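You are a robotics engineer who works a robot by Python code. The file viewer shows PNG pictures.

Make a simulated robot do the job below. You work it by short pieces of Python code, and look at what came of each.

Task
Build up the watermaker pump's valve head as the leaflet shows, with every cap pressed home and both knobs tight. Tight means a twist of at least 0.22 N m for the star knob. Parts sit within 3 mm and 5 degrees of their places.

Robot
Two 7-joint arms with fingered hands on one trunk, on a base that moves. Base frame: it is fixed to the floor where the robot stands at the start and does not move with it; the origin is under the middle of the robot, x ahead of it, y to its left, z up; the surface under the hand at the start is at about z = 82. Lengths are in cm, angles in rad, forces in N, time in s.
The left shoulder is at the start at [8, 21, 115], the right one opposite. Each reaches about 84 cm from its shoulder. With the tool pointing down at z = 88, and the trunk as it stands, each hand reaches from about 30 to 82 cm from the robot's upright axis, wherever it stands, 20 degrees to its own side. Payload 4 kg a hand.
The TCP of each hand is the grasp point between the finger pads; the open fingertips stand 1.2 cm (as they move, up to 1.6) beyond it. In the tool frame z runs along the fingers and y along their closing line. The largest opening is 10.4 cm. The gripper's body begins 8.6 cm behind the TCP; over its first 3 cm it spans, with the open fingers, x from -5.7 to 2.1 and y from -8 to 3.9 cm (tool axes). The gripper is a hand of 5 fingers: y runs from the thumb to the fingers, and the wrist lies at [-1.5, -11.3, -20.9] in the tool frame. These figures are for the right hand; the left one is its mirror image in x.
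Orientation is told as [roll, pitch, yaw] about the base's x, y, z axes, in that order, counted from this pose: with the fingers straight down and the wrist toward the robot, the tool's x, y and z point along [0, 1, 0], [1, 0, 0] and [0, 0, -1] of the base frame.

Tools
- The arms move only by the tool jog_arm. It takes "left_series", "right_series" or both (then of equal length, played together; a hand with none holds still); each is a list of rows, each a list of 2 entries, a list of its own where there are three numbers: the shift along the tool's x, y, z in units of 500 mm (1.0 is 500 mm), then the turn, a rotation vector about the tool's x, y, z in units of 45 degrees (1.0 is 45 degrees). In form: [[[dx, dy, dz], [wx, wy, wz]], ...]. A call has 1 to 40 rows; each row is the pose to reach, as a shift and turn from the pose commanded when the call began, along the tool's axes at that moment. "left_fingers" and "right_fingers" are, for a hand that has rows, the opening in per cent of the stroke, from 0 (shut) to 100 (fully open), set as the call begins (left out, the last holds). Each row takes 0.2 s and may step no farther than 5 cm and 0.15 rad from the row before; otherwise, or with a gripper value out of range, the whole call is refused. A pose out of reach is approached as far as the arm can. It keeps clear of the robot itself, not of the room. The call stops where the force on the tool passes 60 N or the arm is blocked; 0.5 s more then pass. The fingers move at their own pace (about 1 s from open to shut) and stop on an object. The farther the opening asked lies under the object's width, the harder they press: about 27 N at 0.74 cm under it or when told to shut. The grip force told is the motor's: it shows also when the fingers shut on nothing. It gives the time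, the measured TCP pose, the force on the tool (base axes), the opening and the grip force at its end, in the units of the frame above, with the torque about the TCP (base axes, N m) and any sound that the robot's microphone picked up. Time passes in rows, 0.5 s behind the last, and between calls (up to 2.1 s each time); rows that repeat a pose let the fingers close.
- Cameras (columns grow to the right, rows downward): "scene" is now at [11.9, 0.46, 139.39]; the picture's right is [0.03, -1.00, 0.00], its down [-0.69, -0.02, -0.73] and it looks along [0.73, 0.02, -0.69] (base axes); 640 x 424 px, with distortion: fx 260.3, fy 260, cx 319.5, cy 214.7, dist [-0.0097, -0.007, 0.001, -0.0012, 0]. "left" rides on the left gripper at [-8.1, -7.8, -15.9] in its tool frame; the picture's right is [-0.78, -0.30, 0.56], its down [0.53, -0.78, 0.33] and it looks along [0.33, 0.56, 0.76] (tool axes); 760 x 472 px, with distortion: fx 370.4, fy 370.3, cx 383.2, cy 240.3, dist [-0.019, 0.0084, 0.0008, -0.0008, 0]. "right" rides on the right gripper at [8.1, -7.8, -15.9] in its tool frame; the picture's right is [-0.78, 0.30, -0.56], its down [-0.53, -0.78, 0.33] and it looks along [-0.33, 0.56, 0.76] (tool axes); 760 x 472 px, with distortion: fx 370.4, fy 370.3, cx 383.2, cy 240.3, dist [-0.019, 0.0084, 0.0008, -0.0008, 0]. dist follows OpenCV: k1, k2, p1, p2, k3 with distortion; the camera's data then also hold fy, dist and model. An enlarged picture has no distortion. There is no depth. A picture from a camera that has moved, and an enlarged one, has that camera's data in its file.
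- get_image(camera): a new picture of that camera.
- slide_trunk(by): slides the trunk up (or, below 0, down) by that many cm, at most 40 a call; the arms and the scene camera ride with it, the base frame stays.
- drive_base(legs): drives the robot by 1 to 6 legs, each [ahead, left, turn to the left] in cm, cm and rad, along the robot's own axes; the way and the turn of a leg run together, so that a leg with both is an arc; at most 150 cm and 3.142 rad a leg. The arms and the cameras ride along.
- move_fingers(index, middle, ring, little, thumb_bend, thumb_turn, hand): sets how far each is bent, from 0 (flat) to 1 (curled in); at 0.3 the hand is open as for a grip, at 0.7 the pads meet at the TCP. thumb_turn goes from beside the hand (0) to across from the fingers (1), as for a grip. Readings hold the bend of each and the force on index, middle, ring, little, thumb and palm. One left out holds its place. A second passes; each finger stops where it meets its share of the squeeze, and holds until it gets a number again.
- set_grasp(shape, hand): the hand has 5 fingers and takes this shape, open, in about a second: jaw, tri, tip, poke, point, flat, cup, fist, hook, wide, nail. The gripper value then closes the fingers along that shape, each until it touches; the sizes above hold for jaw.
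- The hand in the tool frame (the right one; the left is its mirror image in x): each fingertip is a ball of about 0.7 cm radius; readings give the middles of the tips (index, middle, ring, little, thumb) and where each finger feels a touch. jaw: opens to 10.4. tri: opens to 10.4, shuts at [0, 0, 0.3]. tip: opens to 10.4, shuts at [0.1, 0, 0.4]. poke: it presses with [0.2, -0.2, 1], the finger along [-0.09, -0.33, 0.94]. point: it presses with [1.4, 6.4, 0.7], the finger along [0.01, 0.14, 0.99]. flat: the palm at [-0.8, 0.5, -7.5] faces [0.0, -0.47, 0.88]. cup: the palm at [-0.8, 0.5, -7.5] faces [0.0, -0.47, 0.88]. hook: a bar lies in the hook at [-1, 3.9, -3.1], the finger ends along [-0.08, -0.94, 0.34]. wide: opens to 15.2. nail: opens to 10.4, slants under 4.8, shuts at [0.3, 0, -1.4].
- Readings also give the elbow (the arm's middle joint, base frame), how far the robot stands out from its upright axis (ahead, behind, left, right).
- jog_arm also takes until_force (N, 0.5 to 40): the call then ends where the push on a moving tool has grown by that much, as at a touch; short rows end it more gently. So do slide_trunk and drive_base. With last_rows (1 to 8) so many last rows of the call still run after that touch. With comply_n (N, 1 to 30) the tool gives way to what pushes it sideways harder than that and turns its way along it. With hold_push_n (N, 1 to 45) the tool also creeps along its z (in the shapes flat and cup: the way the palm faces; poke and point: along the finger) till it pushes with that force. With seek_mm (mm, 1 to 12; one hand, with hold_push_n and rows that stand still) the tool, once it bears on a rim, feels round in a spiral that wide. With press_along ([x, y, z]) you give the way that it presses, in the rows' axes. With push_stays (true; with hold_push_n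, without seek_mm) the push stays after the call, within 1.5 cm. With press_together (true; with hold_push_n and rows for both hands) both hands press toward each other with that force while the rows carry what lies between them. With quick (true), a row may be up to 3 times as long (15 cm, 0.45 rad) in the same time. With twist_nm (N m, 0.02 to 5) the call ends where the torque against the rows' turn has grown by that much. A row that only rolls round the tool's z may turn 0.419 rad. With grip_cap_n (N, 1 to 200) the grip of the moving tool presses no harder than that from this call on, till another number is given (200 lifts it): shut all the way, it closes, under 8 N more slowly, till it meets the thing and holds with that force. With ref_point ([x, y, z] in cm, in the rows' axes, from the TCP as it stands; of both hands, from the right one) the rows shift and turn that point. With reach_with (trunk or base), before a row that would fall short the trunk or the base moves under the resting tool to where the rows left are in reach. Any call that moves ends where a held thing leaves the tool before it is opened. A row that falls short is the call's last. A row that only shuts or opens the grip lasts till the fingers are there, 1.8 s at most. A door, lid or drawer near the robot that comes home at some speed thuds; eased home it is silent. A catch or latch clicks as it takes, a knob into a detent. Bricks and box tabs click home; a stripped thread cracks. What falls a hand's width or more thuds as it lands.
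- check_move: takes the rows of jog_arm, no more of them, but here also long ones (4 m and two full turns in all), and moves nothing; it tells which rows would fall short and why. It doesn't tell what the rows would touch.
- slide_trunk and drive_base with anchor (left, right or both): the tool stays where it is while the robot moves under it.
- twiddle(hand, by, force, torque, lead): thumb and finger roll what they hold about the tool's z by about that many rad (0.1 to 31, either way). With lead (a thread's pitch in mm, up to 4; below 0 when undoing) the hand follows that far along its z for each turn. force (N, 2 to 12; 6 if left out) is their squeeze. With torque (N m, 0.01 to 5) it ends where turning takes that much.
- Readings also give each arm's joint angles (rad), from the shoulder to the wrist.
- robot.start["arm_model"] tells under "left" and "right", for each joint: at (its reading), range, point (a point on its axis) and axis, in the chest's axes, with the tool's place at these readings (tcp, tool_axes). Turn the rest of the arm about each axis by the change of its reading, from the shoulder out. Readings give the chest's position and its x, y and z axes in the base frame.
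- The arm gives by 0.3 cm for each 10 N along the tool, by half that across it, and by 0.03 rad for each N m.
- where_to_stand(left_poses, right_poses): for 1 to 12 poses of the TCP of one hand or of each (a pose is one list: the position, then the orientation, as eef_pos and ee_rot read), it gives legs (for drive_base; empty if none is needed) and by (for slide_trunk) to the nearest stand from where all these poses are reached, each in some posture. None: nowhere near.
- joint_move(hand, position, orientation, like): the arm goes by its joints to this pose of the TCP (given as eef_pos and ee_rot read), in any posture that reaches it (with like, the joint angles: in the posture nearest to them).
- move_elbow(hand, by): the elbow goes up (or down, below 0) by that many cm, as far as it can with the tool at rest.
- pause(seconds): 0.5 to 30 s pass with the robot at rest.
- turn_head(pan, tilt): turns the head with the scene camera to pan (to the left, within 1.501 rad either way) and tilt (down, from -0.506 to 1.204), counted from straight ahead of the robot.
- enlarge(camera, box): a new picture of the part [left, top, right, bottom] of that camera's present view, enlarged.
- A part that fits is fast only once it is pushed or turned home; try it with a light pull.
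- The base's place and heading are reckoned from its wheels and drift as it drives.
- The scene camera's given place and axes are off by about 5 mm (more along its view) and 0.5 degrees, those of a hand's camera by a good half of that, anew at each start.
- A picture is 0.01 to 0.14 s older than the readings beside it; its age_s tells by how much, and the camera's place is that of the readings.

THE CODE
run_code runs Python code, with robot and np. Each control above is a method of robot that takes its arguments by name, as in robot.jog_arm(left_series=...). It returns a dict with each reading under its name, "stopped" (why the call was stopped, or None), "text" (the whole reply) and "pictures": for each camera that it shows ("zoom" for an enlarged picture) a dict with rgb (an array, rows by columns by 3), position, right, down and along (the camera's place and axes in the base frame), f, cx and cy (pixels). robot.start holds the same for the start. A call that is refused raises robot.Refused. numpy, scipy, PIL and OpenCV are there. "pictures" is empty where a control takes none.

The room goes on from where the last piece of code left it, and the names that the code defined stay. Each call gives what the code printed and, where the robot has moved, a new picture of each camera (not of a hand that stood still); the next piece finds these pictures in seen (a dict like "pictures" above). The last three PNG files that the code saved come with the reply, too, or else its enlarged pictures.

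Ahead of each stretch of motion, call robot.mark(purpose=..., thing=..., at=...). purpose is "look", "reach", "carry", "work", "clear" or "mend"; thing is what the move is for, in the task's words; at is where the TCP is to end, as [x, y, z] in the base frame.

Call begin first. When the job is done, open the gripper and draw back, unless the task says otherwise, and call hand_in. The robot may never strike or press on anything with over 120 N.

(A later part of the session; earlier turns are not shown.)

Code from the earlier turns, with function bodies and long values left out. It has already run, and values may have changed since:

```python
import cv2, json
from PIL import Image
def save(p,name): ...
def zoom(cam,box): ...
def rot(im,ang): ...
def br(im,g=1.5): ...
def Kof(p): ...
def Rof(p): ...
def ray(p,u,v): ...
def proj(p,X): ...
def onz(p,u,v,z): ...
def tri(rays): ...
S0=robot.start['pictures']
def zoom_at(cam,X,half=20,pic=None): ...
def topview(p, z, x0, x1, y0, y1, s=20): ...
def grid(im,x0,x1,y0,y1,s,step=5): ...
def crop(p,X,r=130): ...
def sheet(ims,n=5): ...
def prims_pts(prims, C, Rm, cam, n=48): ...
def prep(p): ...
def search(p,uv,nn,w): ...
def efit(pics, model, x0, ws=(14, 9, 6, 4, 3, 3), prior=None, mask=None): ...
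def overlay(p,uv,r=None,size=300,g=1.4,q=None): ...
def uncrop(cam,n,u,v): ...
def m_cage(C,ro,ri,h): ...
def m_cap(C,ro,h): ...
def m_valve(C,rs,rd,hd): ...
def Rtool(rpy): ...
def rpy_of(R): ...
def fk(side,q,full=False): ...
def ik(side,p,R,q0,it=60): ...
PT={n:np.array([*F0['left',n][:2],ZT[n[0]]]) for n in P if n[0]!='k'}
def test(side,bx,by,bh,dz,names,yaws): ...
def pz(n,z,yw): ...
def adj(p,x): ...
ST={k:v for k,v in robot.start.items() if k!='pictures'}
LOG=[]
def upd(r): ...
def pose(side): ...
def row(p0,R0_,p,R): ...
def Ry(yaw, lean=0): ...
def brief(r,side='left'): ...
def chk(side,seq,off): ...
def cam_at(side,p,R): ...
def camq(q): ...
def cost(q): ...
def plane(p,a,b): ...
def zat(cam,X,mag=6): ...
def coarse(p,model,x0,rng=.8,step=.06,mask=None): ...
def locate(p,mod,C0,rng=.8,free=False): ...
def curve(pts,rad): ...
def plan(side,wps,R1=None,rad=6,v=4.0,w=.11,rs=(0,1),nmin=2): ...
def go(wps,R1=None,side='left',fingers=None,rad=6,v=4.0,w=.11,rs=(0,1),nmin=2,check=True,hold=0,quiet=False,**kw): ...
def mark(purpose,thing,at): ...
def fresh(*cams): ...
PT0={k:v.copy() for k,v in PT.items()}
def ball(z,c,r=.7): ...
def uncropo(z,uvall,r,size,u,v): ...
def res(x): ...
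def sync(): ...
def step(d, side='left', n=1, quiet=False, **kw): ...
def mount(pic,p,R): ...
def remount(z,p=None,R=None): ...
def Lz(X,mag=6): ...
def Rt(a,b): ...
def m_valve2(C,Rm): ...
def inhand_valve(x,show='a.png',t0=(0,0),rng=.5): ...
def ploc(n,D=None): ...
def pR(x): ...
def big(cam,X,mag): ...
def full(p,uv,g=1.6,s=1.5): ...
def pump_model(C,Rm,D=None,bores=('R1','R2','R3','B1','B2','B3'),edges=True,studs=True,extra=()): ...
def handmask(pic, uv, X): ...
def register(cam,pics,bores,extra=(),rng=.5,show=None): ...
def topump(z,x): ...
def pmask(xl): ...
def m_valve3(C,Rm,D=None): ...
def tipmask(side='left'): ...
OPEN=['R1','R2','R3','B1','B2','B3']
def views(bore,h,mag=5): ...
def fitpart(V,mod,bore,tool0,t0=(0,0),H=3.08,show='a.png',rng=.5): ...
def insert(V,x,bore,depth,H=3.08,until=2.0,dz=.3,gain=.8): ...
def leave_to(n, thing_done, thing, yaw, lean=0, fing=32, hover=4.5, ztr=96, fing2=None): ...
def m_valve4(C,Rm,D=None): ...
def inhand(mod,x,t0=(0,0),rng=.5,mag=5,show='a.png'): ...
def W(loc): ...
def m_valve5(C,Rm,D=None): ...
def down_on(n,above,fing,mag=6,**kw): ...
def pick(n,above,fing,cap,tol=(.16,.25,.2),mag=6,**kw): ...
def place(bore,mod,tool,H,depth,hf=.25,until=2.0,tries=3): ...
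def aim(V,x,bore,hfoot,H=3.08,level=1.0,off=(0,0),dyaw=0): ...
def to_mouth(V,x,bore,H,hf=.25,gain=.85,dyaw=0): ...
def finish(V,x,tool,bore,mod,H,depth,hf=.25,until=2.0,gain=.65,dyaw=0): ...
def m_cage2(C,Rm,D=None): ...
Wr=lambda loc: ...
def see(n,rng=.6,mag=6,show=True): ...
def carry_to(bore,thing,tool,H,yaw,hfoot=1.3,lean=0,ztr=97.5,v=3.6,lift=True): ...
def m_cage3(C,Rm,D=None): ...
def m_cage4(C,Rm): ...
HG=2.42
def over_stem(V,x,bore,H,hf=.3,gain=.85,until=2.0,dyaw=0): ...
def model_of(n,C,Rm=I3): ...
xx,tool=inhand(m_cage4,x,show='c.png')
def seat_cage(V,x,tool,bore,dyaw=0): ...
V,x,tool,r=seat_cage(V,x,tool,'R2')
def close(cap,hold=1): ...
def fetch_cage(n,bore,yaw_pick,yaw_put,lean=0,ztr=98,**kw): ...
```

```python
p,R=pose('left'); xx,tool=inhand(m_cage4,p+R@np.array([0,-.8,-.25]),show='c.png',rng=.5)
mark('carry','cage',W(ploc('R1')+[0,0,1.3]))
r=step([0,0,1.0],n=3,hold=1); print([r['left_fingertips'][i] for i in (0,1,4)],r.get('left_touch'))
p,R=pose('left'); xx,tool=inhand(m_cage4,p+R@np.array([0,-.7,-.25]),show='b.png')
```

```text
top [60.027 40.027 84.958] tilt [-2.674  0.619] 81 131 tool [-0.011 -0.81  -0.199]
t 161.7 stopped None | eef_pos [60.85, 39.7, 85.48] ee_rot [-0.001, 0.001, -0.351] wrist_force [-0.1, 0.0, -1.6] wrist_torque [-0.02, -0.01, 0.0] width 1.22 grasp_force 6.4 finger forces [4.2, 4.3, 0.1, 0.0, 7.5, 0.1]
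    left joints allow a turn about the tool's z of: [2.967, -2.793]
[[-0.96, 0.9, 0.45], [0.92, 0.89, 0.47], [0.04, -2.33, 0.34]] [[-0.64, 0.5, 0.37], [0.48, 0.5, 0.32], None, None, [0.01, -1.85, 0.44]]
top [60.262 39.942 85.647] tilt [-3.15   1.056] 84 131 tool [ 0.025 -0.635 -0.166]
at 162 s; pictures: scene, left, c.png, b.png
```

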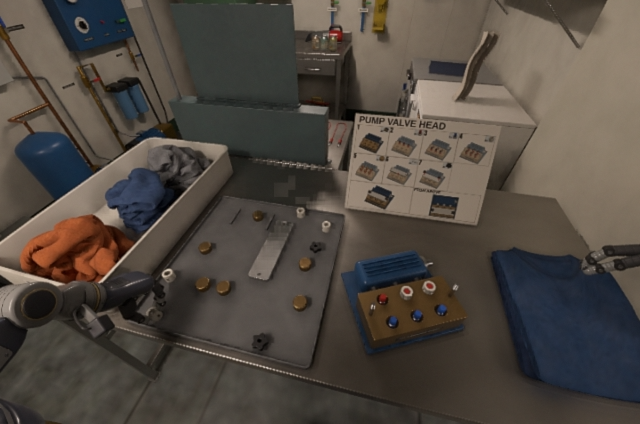

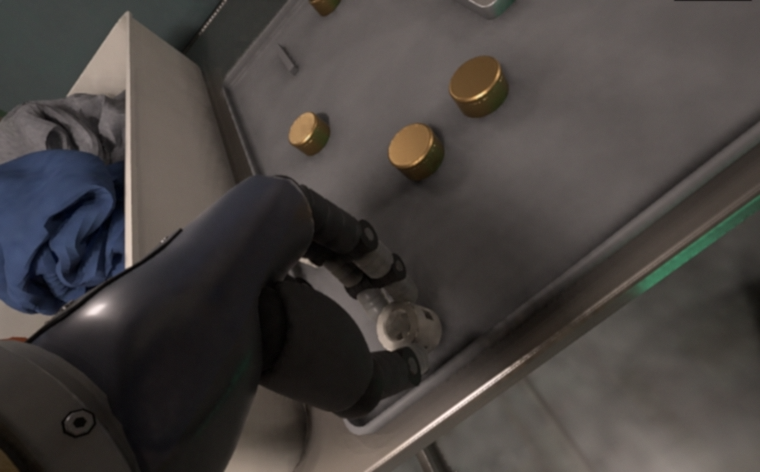

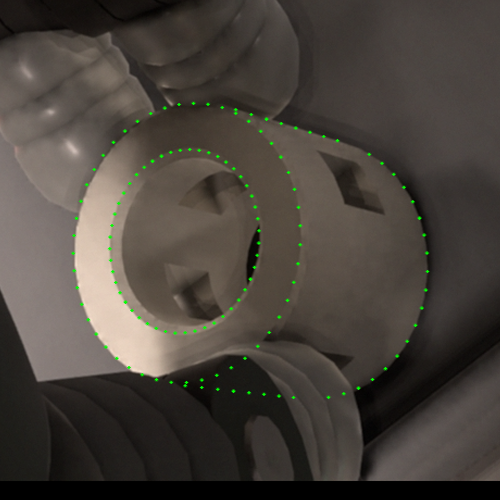

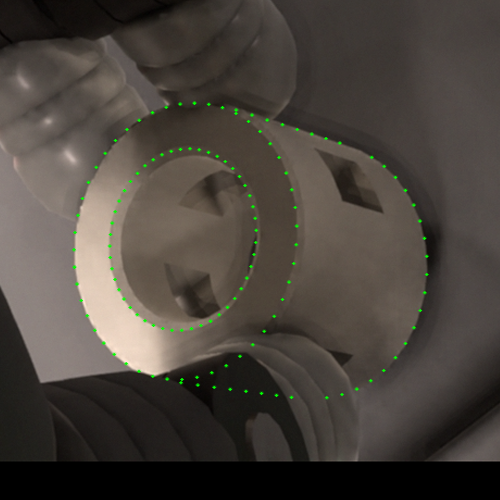

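```python
r=carry_to('R1','cage',tool,HG,5,hfoot=2.4,ztr=98)
V=views('R1',3.5); x,tool=fitpart(V,m_cage4,'R1',tool,H=HG,t0=(-.03,.02)); Image.fromarray(br(V['r']['rgb'],1.3)).save('b.png')
```

```text
t 165.9 stopped None | eef_pos [64.5, -11.67, 93.15] ee_rot [-0.002, -0.001, 0.085] wrist_force [-0.4, -0.1, -1.2] wrist_torque [0.04, 0.0, 0.02] width 1.12 grasp_force 5.5 finger forces [3.8, 4.2, 0.0, 0.0, 7.5, 0.1]
    left joints allow a turn about the tool's z of: [4.014, -1.745]
reg [ 62.845 -17.838  88.513] 221 0.44 | [ 62.604 -17.93   88.07 ] 548 0.32
top [-0.032  0.02   4.859] foot [-0.052 -0.142  2.445] tilt [-3.838  0.467] 168 / 262 tool [ 0.02  -0.667 -0.188]
at 166 s; pictures: scene, left, a.png, b.png
```

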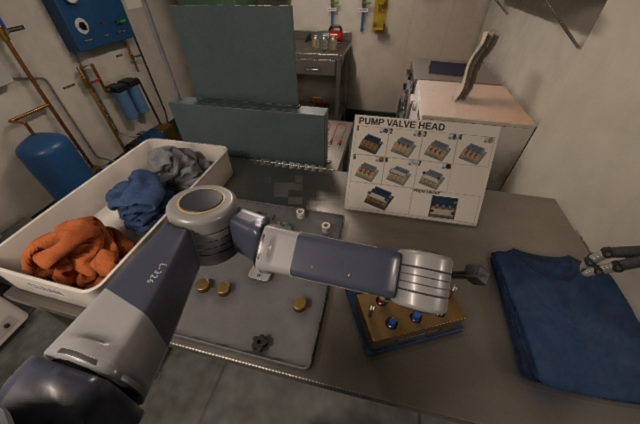

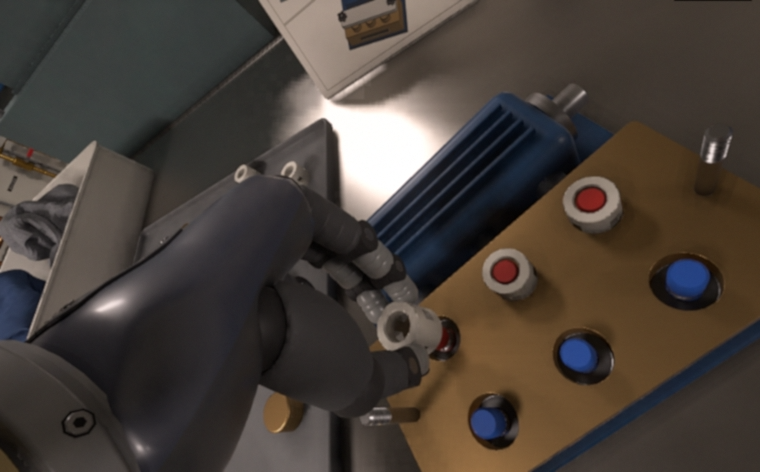

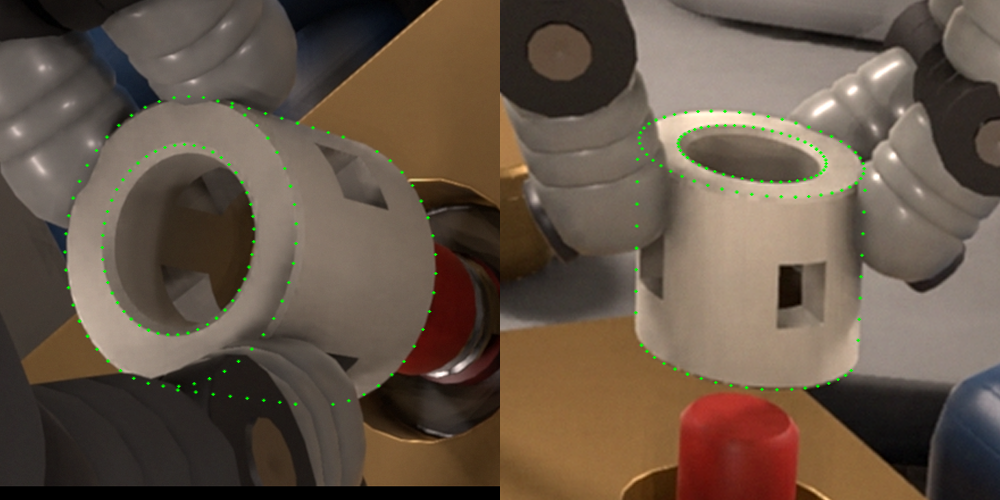

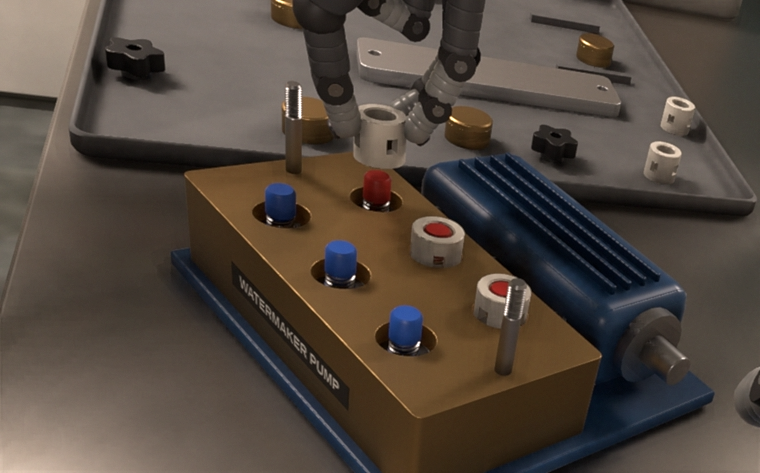

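```python
V,x,tool,r=seat_cage(V,x,tool,'R1')
```

```text
t 167.8 stopped None | eef_pos [64.57, -11.79, 91.01] ee_rot [0.065, 0.007, 0.084] wrist_force [0.0, 0.1, 0.1] wrist_torque [0.05, -0.01, -0.01] width 1.13 grasp_force 5.8 finger forces [4.0, 4.8, 0.0, 0.1, 8.2, 0.0]
    left joints allow a turn about the tool's z of: [3.316, -1.745]
reg [ 62.944 -17.988  88.516] 169 0.52 | [ 62.606 -17.919  88.057] 537 0.33
top [-0.029  0.056  2.747] foot [-0.062  0.046  0.327] tilt [-0.252  0.792] 169 / 262 tool [ 0.023 -0.655 -0.224]
t 169.1 stopped None | eef_pos [64.6, -11.86, 89.68] ee_rot [0.065, 0.007, 0.084] wrist_force [0.3, -0.1, -0.6] wrist_torque [0.01, 0.02, 0.01] width 1.13 grasp_force 5.3 finger forces [4.1, 4.8, 0.0, 0.0, 8.3, 0.0]
    left joints allow a turn about the tool's z of: [3.316, -1.745]
went [ 0.03 -0.07 -1.33] of 1.2771267379132796
reg [ 62.962 -17.936  88.486] 146 0.41 | [ 62.608 -17.923  88.06 ] 574 0.34
top [-0.068 -0.08   1.498] foot [-0.095 -0.088 -0.921] tilt [-0.203  0.643] 136 / 262 tool [ 0.007 -0.671 -0.254]
at 169 s; pictures: scene, left, a.png, b.png
```

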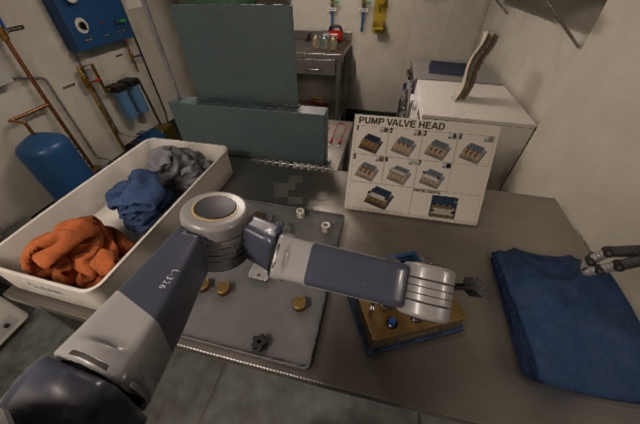

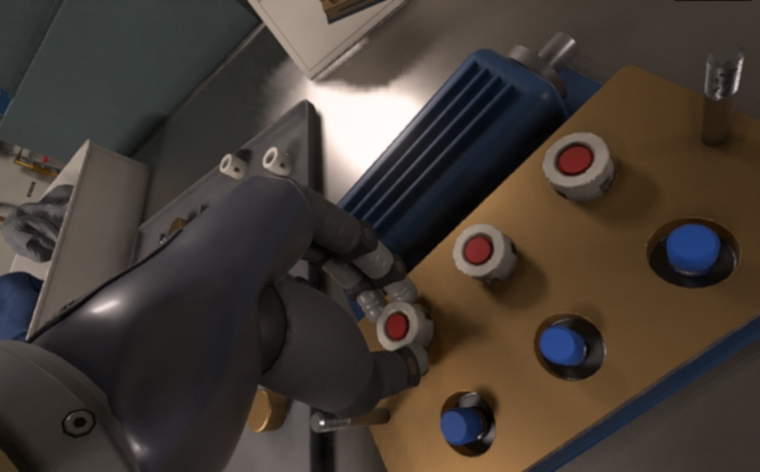

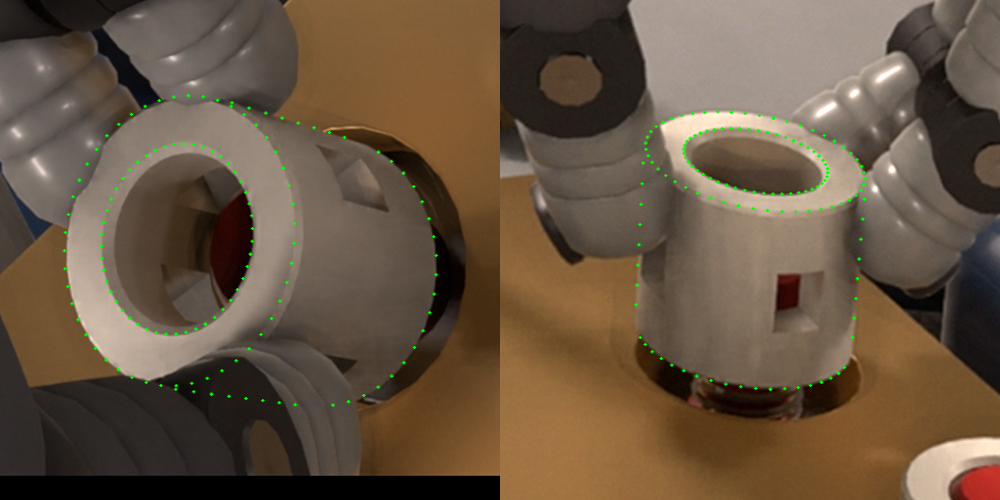

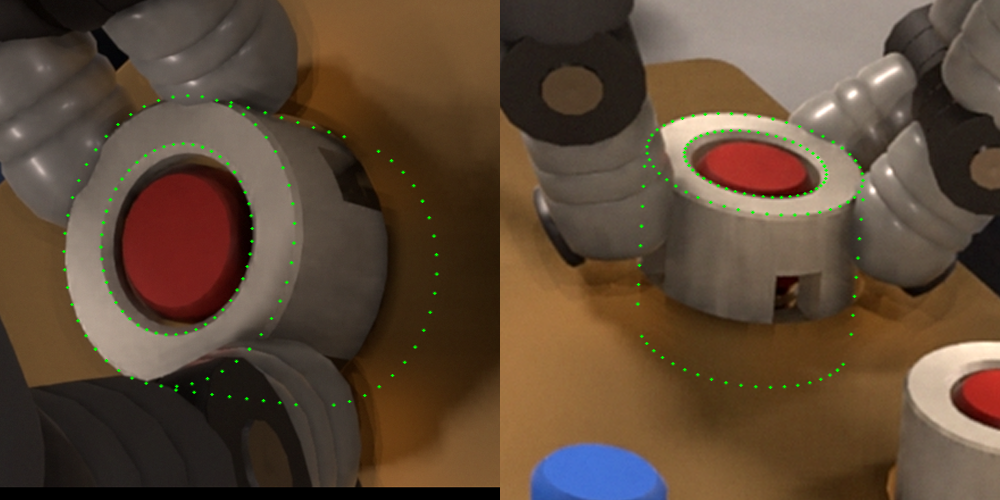

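```python
sft=PT['g6'][:2]-PT0['g6'][:2]; print(sft)
B=(48,108,-10,52); s=15
im=br(topview(S0['left'],83.55,*B,s),1.8); im=grid(im,B[0]+sft[0],B[1]+sft[0],B[2]+sft[1],B[3]+sft[1],s,5)
for n in ['g4','g5','g6','c1','c2','c3','c4','c5','c6','k1','k2']:
    u,v=(B[3]+sft[1]-PT[n][1])*s,(B[1]+sft[0]-PT[n][0])*s; cv2.circle(im,(int(u),int(v)),int(1.28*s),(255,0,0),1); cv2.putText(im,n,(int(u)-8,int(v)),0,.4,(255,0,255),1)
Image.fromarray(im).save('a.png')
print({n:PT[n].round(1).tolist() for n in ['g4','g5','g6','c1','c2','c3','c4','c5','c6','k1','k2']})
```

```text
[-0.106  0.252]
{'g4': [70.9, 41.9, 85.0], 'g5': [90.0, 1.3, 85.0], 'g6': [95.9, 9.7, 85.0], 'c1': [64.8, 6.9, 84.5], 'c2': [76.1, 6.6, 84.5], 'c3': [68.2, 26.5, 84.5], 'c4': [68.9, 32.0, 84.5], 'c5': [80.6, 35.8, 84.5], 'c6': [94.3, 23.4, 84.5], 'k1': [55.7, 14.5, 84.4], 'k2': [82.0, 4.0, 84.4]}
at 169 s; pictures: a.png
```

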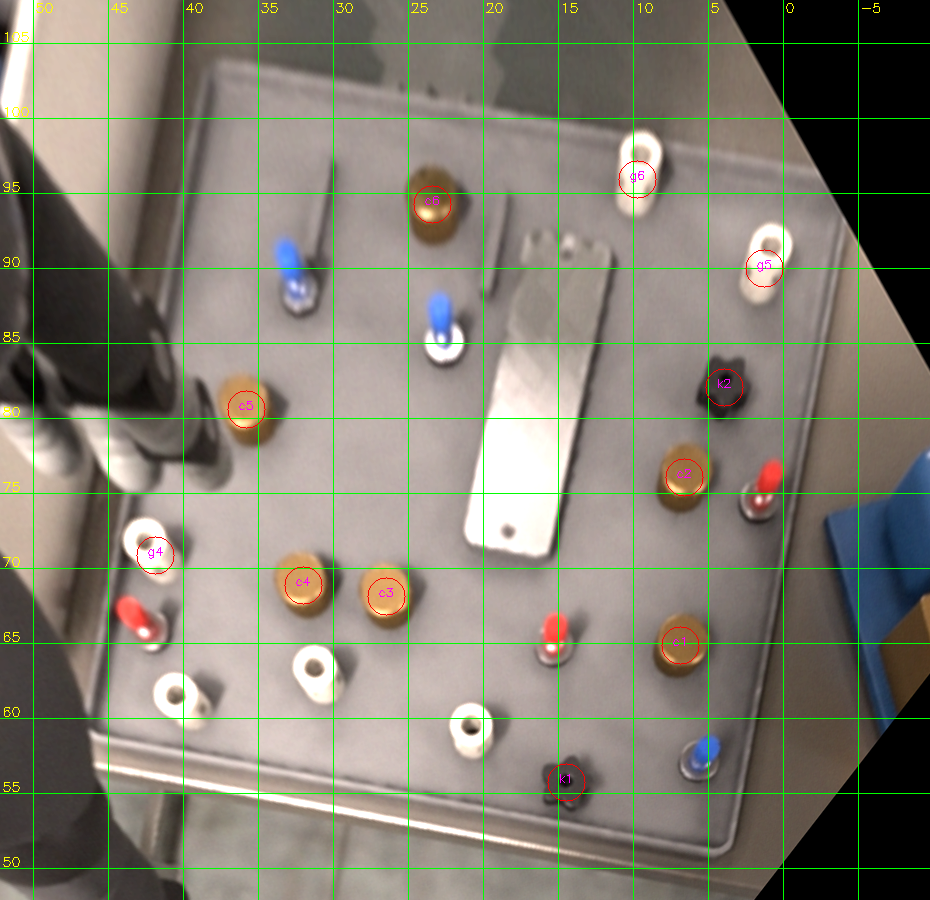

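```python
def leave_to(n,thing_done,thing,yaw,lean=0,fing=32,hover=4.5,ztr=96,fing2=None,side=0.):
    p,R=pose('left'); hv=PT[n]+[0,0,hover]
    mark('clear',thing_done,p+[0,0,2.5])
    rows=[row(p,R,p+[0,0,z]+R[:,1]*side*f,R) for z,f in ((0,0),(.15,.8),(1.0,1),(2.5,1))]
    r=upd(robot.jog_arm(left_series=rows,left_fingers=float(fing)))
    if r['stopped']: brief(r); raise RuntimeError
    mark('reach',thing,PT[n]); p,R=pose('left')
    return go([[p[0],p[1],max(ztr,p[2]+1)],[hv[0],hv[1],max(ztr,hv[2]+1)],hv],Ry(yaw,lean),rad=8,fingers=fing2,rs=(.08,.95))
def fetch_cage(n,bore,yaw_pick,yaw_put,lean=0,ztr=98,fing=38,side=0,above=.85,op=40,**kw):
    leave_to(n,'cage','cage',yaw_pick,lean=lean,fing=fing,fing2=44,ztr=98,hover=4.5,side=side)
    x,tool=pick(n,above,op,6,tol=(.2,.3,.22),**kw)
    xx,tool=inhand(m_cage4,x,show='c.png')
    assert ST['left_grasp_force']>3 and np.degrees(np.linalg.norm(xx[3:]))<3.5 and tool[2]<-.12 and ST['left_wrist_force'][2]<2.5
    carry_to(bore,'cage',tool,HG,yaw_put,hfoot=2.3,lean=lean,ztr=ztr)
    V=views(bore,3.5); x,tool=fitpart(V,m_cage4,bore,tool,H=HG); Image.fromarray(br(V['r']['rgb'],1.3)).save('b.png')
    return V,x,tool
OPEN.remove('R1')
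V,x,tool=fetch_cage('g5','B3',-10,-3,fing=40,side=-.3); print(ST['chest position'])
```

```text
t 174.4 stopped None | eef_pos [90.23, 1.39, 89.65] ee_rot [0.006, -0.003, -0.177] wrist_force [-0.2, 0.0, 0.4] wrist_torque [-0.02, 0.01, 0.02] width 4.38 grasp_force 0.2 finger forces [0.1, 0.0, 0.0, 0.0, 0.0, 0.0]
    left joints allow a turn about the tool's z of: [1.222, -1.047]
g5 at [89.968  1.243 85.107] d [-0.008 -0.055  0.127] free z 85.13 93 / 131 tool [-0.218 -0.245  4.541]
g5 at [89.941  1.176 84.99 ] d [-0.036 -0.122  0.01 ] free z 84.99 77 / 131 tool [ 0.098 -0.014 -0.62 ]
left over [ 0.063  0.083 -0.12 ]
t 177.3 stopped None | eef_pos [89.96, 1.13, 84.37] ee_rot [0.006, -0.003, -0.177] wrist_force [0.5, 0.5, 1.0] wrist_torque [-0.02, 0.01, 0.01] width 1.79 grasp_force 5.1 finger forces [2.2, 1.9, 0.0, 0.0, 4.2, 0.1]
    left joints allow a turn about the tool's z of: [1.047, -1.047]
[[-0.87, 1.48, 0.41], [0.87, 1.72, 0.37], [0.01, -1.66, 0.29]] [[-0.59, 1.14, 0.44], [0.6, 1.19, 0.4], None, None, [-0.14, -1.19, 0.25]]
top [90.014  1.239 84.852] tilt [-0.434  1.096] 87 131 tool [ 0.119  0.035 -0.482]
t 181.3 stopped None | eef_pos [61.93, -24.34, 92.94] ee_rot [-0.004, 0.005, -0.045] wrist_force [-0.1, 0.0, 0.1] wrist_torque [-0.02, 0.03, 0.06] width 1.76 grasp_force 5.3 finger forces [3.7, 3.9, 0.1, 0.0, 5.8, 0.0]
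    left joints allow a turn about the tool's z of: [2.618, -1.047]
reg [ 62.878 -17.941  88.476] 153 0.18 | [ 62.629 -17.859  88.021] 530 0.28
top [-0.053 -0.196  5.043] foot [-0.115 -0.282  2.625] tilt [-2.026  1.472] 188 / 262 tool [ 0.078 -0.041 -0.561]
[23.09, -0.14, 117.89]
at 181 s; pictures: scene, left, c.png, a.png, b.png
```

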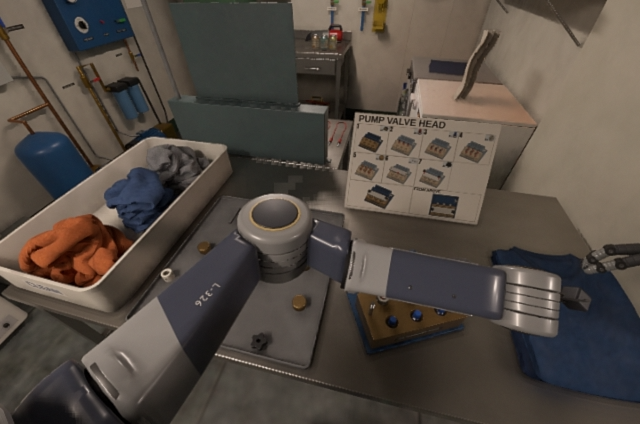

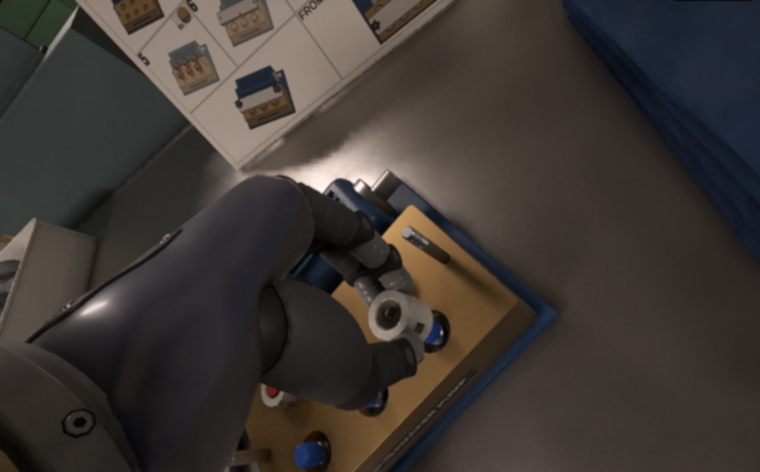

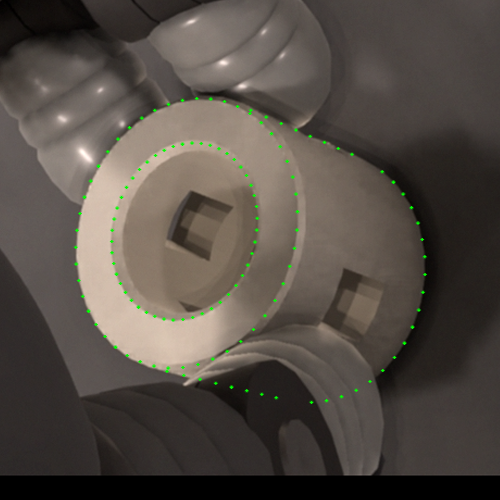

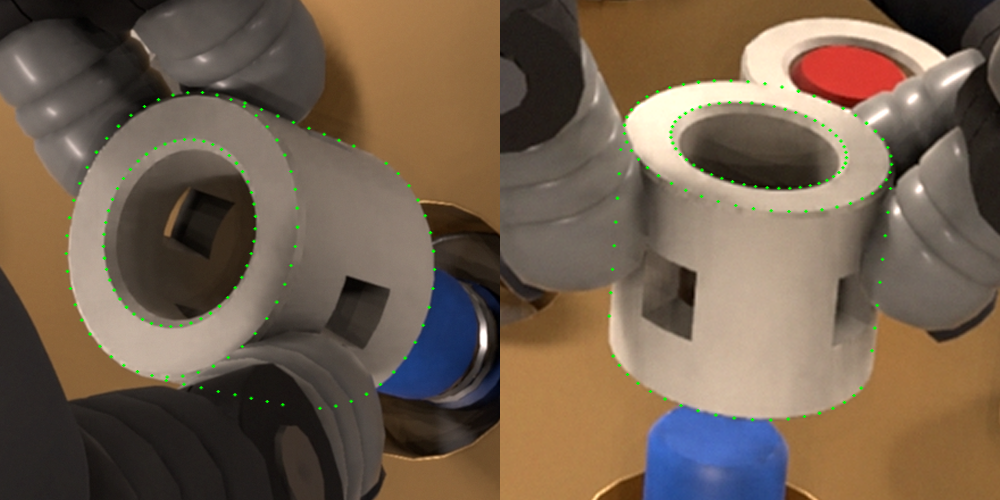

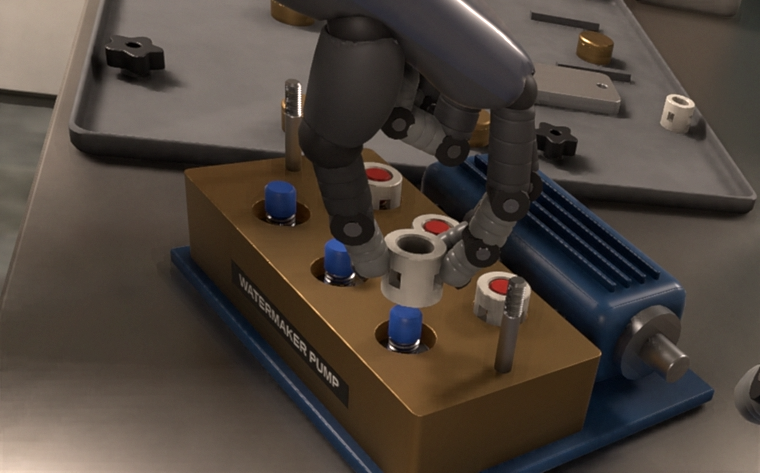

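```python
V,x,tool,r=seat_cage(V,x,tool,'B3'); Image.fromarray(br(V['r']['rgb'],1.3)).save('c.png')
```

```text
t 183.2 stopped None | eef_pos [61.81, -24.19, 90.53] ee_rot [0.038, -0.009, -0.045] wrist_force [0.6, -0.2, 0.3] wrist_torque [0.01, -0.02, 0.0] width 1.76 grasp_force 5.7 finger forces [3.7, 3.9, 0.1, 0.0, 6.0, 0.1]
    left joints allow a turn about the tool's z of: [2.618, -1.047]
reg [ 62.731 -17.978  88.441] 120 0.17 | [ 62.64  -17.877  88.031] 460 0.27
top [ 0.019 -0.044  2.655] foot [ 0.012 -0.047  0.235] tilt [-0.06   0.155] 177 / 262 tool [ 0.088 -0.041 -0.548]
t 184.4 stopped None | eef_pos [61.87, -24.01, 89.56] ee_rot [0.037, -0.009, -0.045] wrist_force [-0.2, 0.2, -0.1] wrist_torque [0.01, 0.0, -0.02] width 1.76 grasp_force 6.0 finger forces [3.7, 3.9, 0.0, 0.0, 6.0, 0.1]
    left joints allow a turn about the tool's z of: [2.618, -1.047]
went [ 0.06  0.18 -0.97] of 0.9070246210723545
reg [ 62.804 -17.83   88.375] 112 0.20 | [ 62.634 -17.892  88.044] 447 0.28
top [ 0.014 -0.003  1.73 ] foot [-0.009 -0.004 -0.689] tilt [-0.012  0.567] 147 / 262 tool [ 0.096 -0.039 -0.529]
at 184 s; pictures: scene, left, a.png, b.png, c.png
```

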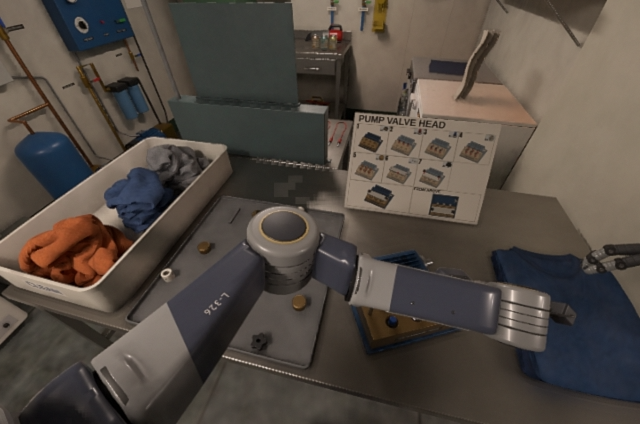

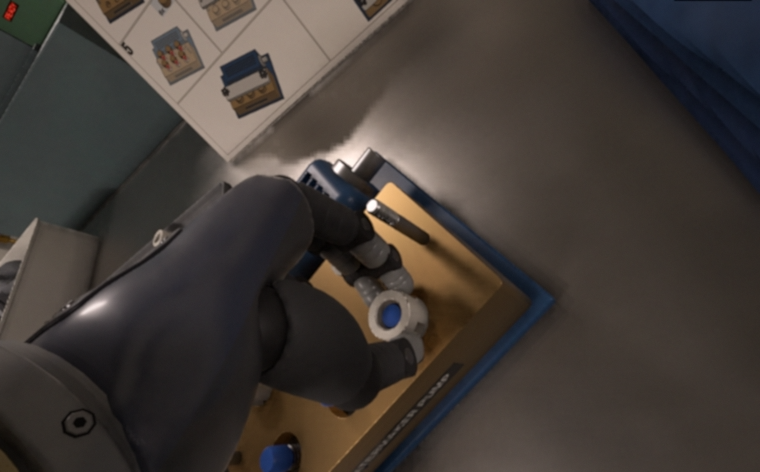

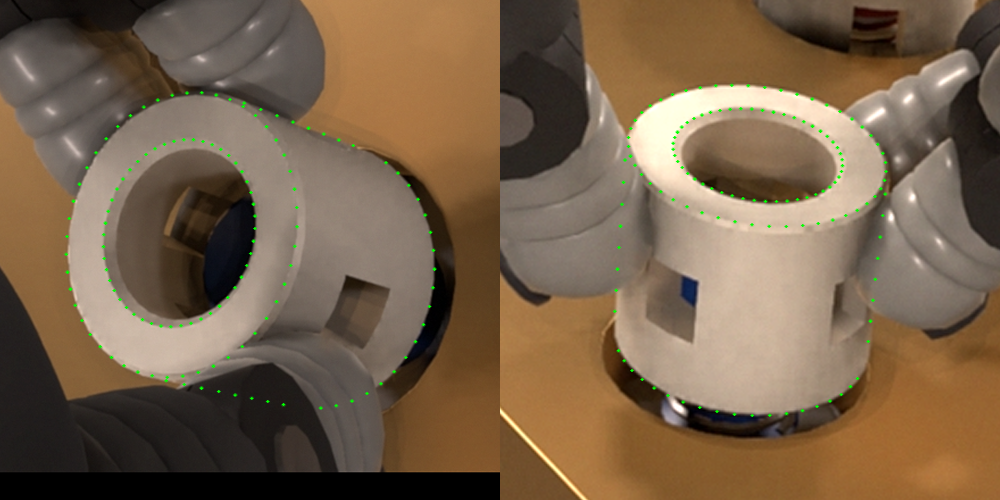

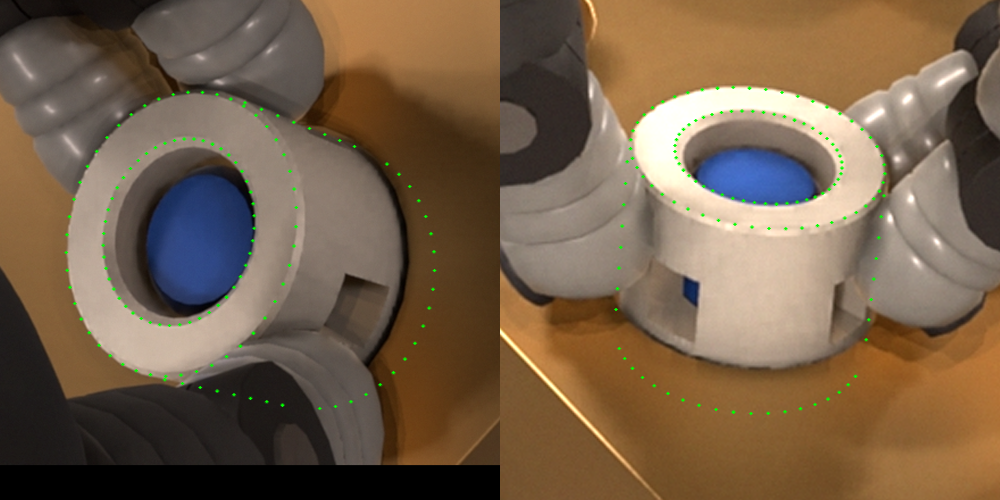

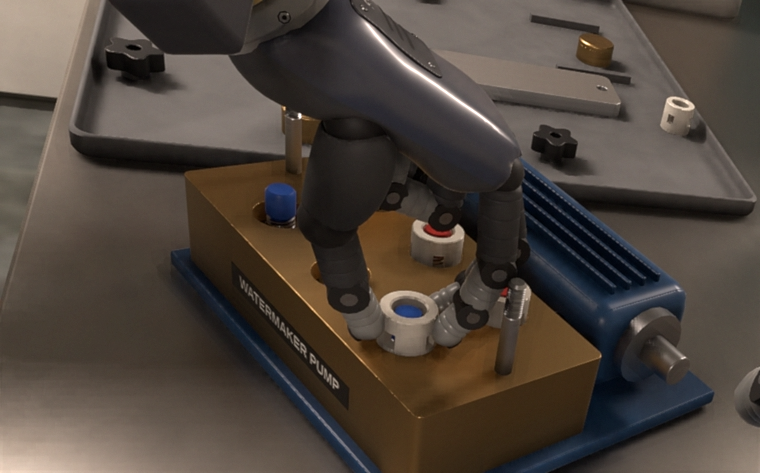

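```python
OPEN.remove('B3')
leave_to('g6','cage','cage',-10,fing=29,fing2=40,ztr=97,hover=4.5)
x,e,tt=down_on('g6',.66,35,until_force=2.0); brief(LOG[-1]); print(ST.get('left_touch'))
fresh('right'); zr=big('right',x,6); Image.fromarray(br(crop(zr,x-[0,0,.5],150),1.4).repeat(2,0).repeat(2,1)).save('b.png')
```

```text
t 190.2 stopped None | eef_pos [96.07, 9.57, 89.68] ee_rot [0.001, -0.003, -0.17] wrist_force [-0.3, 0.3, 0.4] wrist_torque [0.02, -0.02, -0.01] width 4.05 grasp_force 0.0 finger forces [0.0, 0.0, 0.0, 0.1, 0.0, 0.0]
    left joints allow a turn about the tool's z of: [0.698, -0.873]
g6 at [95.815  9.56  85.187] d [-0.119 -0.176  0.207] free z 85.22 79 / 131 tool [-0.058 -0.263  4.493]
g6 at [95.883  9.639 85.072] d [-0.051 -0.097  0.092] free z 85.09 73 / 131 tool [ 0.025  0.02  -0.272]
left over [-0.006  0.118  0.038]
t 192.5 stopped None | eef_pos [95.86, 9.62, 84.8] ee_rot [0.005, -0.003, -0.181] wrist_force [0.2, 0.6, 0.1] wrist_torque [-0.02, 0.03, -0.01] width 3.69 grasp_force 0.1 finger forces [0.0, 0.0, 0.0, 0.0, 0.0, 0.0]
    left joints allow a turn about the tool's z of: [0.524, -0.873]
[[-0.69, 0.97, 0.35], [0.48, 1.19, 0.41], None, None, [-0.01, -1.18, 0.28]]
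at 192 s; pictures: scene, left, a.png, b.png
```

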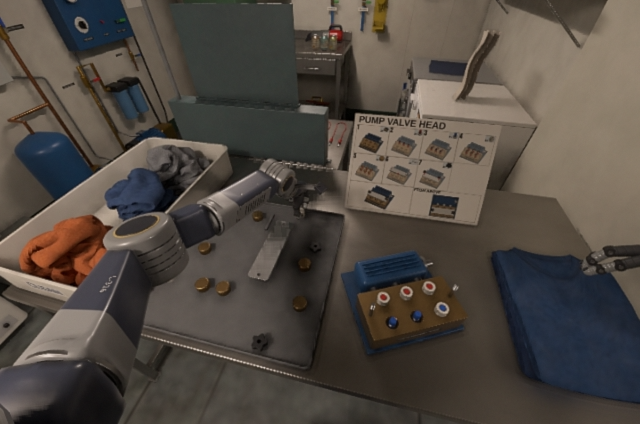

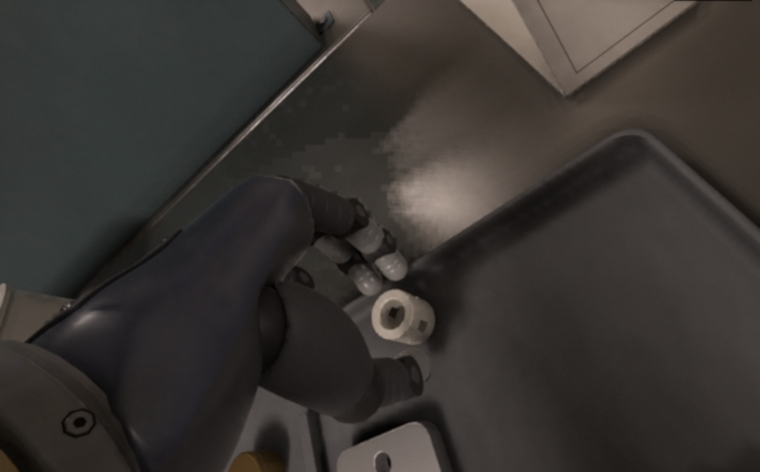

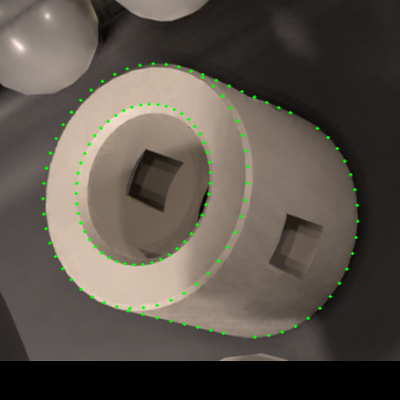

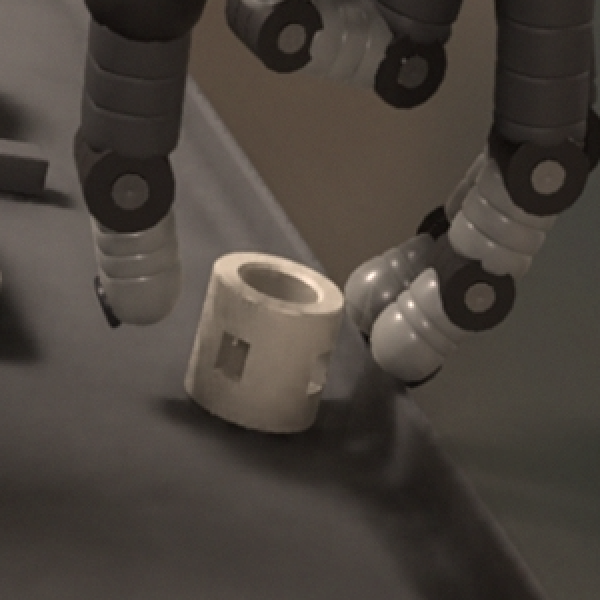

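```python
p,R=pose('left')
r=upd(robot.jog_arm(left_series=[row(p,R,p,R),row(p,R,p-[0,0,.1],R),row(p,R,p-[0,0,.12],R),row(p,R,p-[0,0,.12],R),row(p,R,p-[0,0,.12],R)],left_fingers=0,grip_cap_n=6)); brief(r); print(r.get('left_touch'))
xx,tool=inhand(m_cage4,x,show='c.png')
assert ST['left_grasp_force']>3 and np.degrees(np.linalg.norm(xx[3:]))<3.5 and tool[2]<-.1 and ST['left_wrist_force'][2]<4
carry_to('B2','cage',tool,HG,-28,hfoot=2.3,ztr=98)
V=views('B2',3.5); x,tool=fitpart(V,m_cage4,'B2',tool,H=HG); Image.fromarray(br(V['r']['rgb'],1.3)).save('b.png')
```

```text
t 194.6 stopped None | eef_pos [95.86, 9.55, 84.77] ee_rot [0.005, -0.003, -0.181] wrist_force [0.2, 0.1, 1.1] wrist_torque [0.04, 0.02, 0.01] width 1.93 grasp_force 5.9 finger forces [2.2, 3.7, 0.0, 0.0, 6.0, 0.1]
    left joints allow a turn about the tool's z of: [0.524, -0.873]
[[-0.59, 0.98, 0.31], [0.59, 1.15, 0.4], None, None, [0.0, -1.19, 0.27]]
top [95.861  9.674 84.963] tilt [-1.123  0.218] 83 131 tool [ 0.123 -0.021 -0.192]
t 198.7 stopped None | eef_pos [60.42, -18.97, 92.82] ee_rot [0.0, -0.001, -0.482] wrist_force [-0.8, -0.1, 0.0] wrist_torque [0.0, 0.02, 0.02] width 1.88 grasp_force 5.9 finger forces [2.4, 3.8, 0.1, 0.0, 5.5, 0.1]
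    left joints allow a turn about the tool's z of: [2.793, -1.92]
reg [ 62.891 -17.865  88.313] 103 0.31 | [ 62.627 -17.89   88.029] 432 0.33
top [-0.005 -0.327  4.703] foot [-0.067 -0.391  2.285] tilt [-1.515  1.483] 181 / 262 tool [ 0.087  0.009 -0.196]
at 199 s; pictures: scene, left, c.png, a.png, b.png
```

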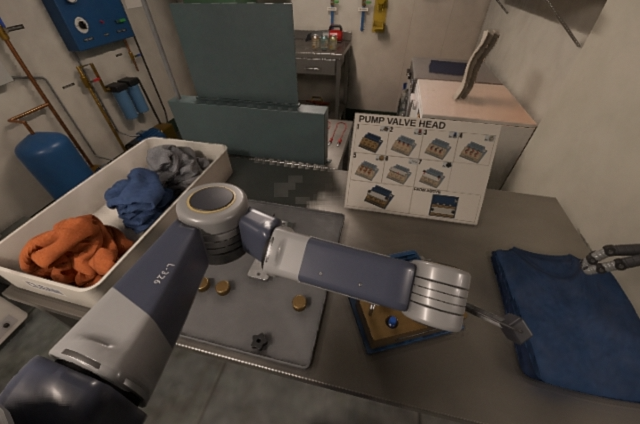

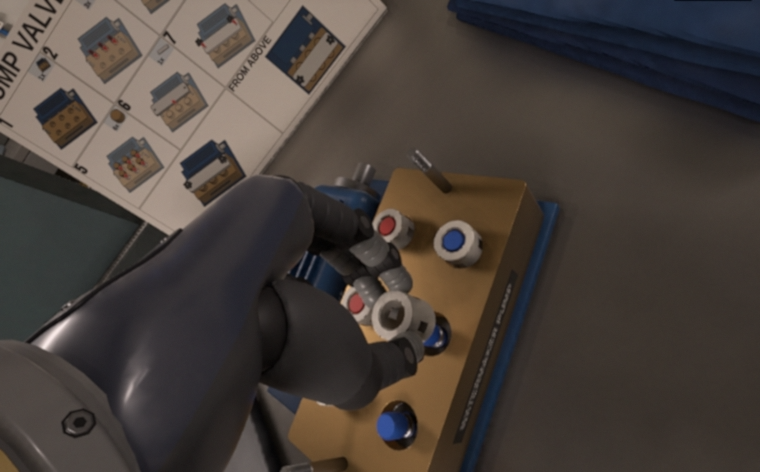

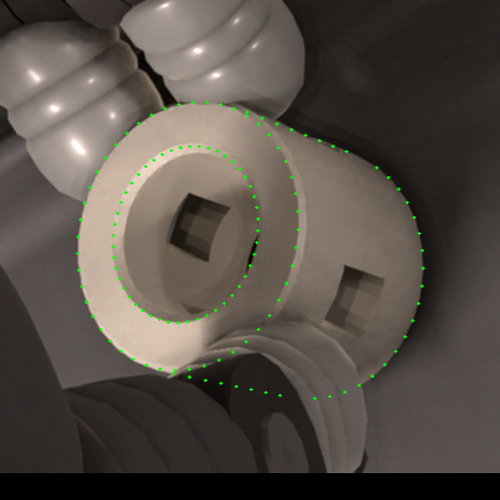

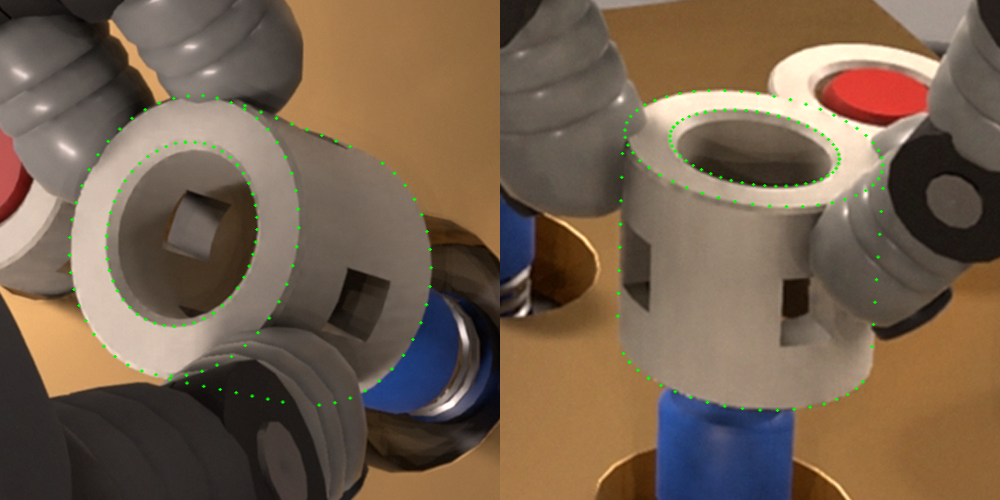

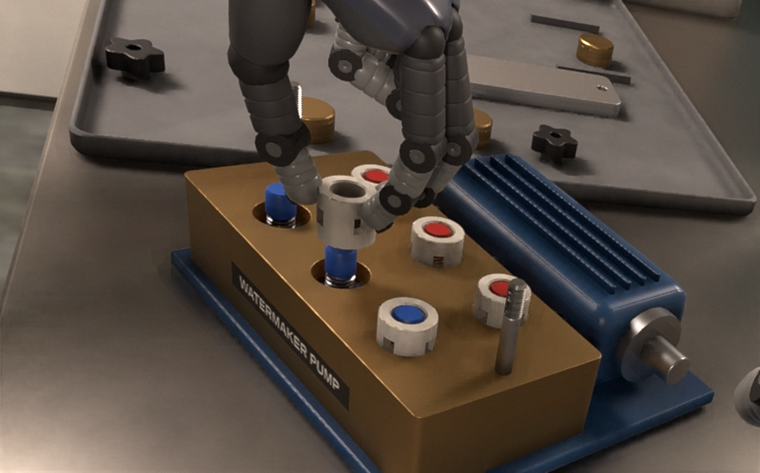

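```python
V,x,tool,r=seat_cage(V,x,tool,'B2')
```

```text
t 200.5 stopped None | eef_pos [60.38, -18.75, 90.86] ee_rot [0.039, -0.004, -0.484] wrist_force [0.3, 1.1, -0.3] wrist_torque [0.04, 0.04, 0.03] width 1.88 grasp_force 5.9 finger forces [2.5, 3.9, 0.0, 0.1, 5.5, 0.1]
    left joints allow a turn about the tool's z of: [2.793, -1.92]
reg [ 62.882 -17.873  88.404] 61 0.18 | [ 62.62  -17.903  88.045] 378 0.37
top [-0.014 -0.117  2.711] foot [ 0.003 -0.103  0.291] tilt [ 0.338 -0.421] 177 / 262 tool [ 0.062 -0.011 -0.255]
t 201.9 stopped None | eef_pos [60.48, -18.7, 89.57] ee_rot [0.039, -0.002, -0.483] wrist_force [-0.3, -0.9, 0.2] wrist_torque [-0.01, 0.01, 0.01] width 1.88 grasp_force 6.3 finger forces [2.3, 3.8, 0.1, 0.0, 5.5, 0.0]
    left joints allow a turn about the tool's z of: [2.793, -1.92]
went [ 0.1   0.05 -1.29] of 1.2412748787766261
reg [ 62.787 -18.15   88.813] 43 0.20 | [ 62.624 -17.893  88.042] 384 0.39
top [-0.003  0.103  1.368] foot [-0.119  0.112 -1.049] tilt [0.227 2.742] 107 / 262 tool [-0.134 -0.178 -0.62 ]
at 202 s; pictures: scene, left, a.png, b.png
```

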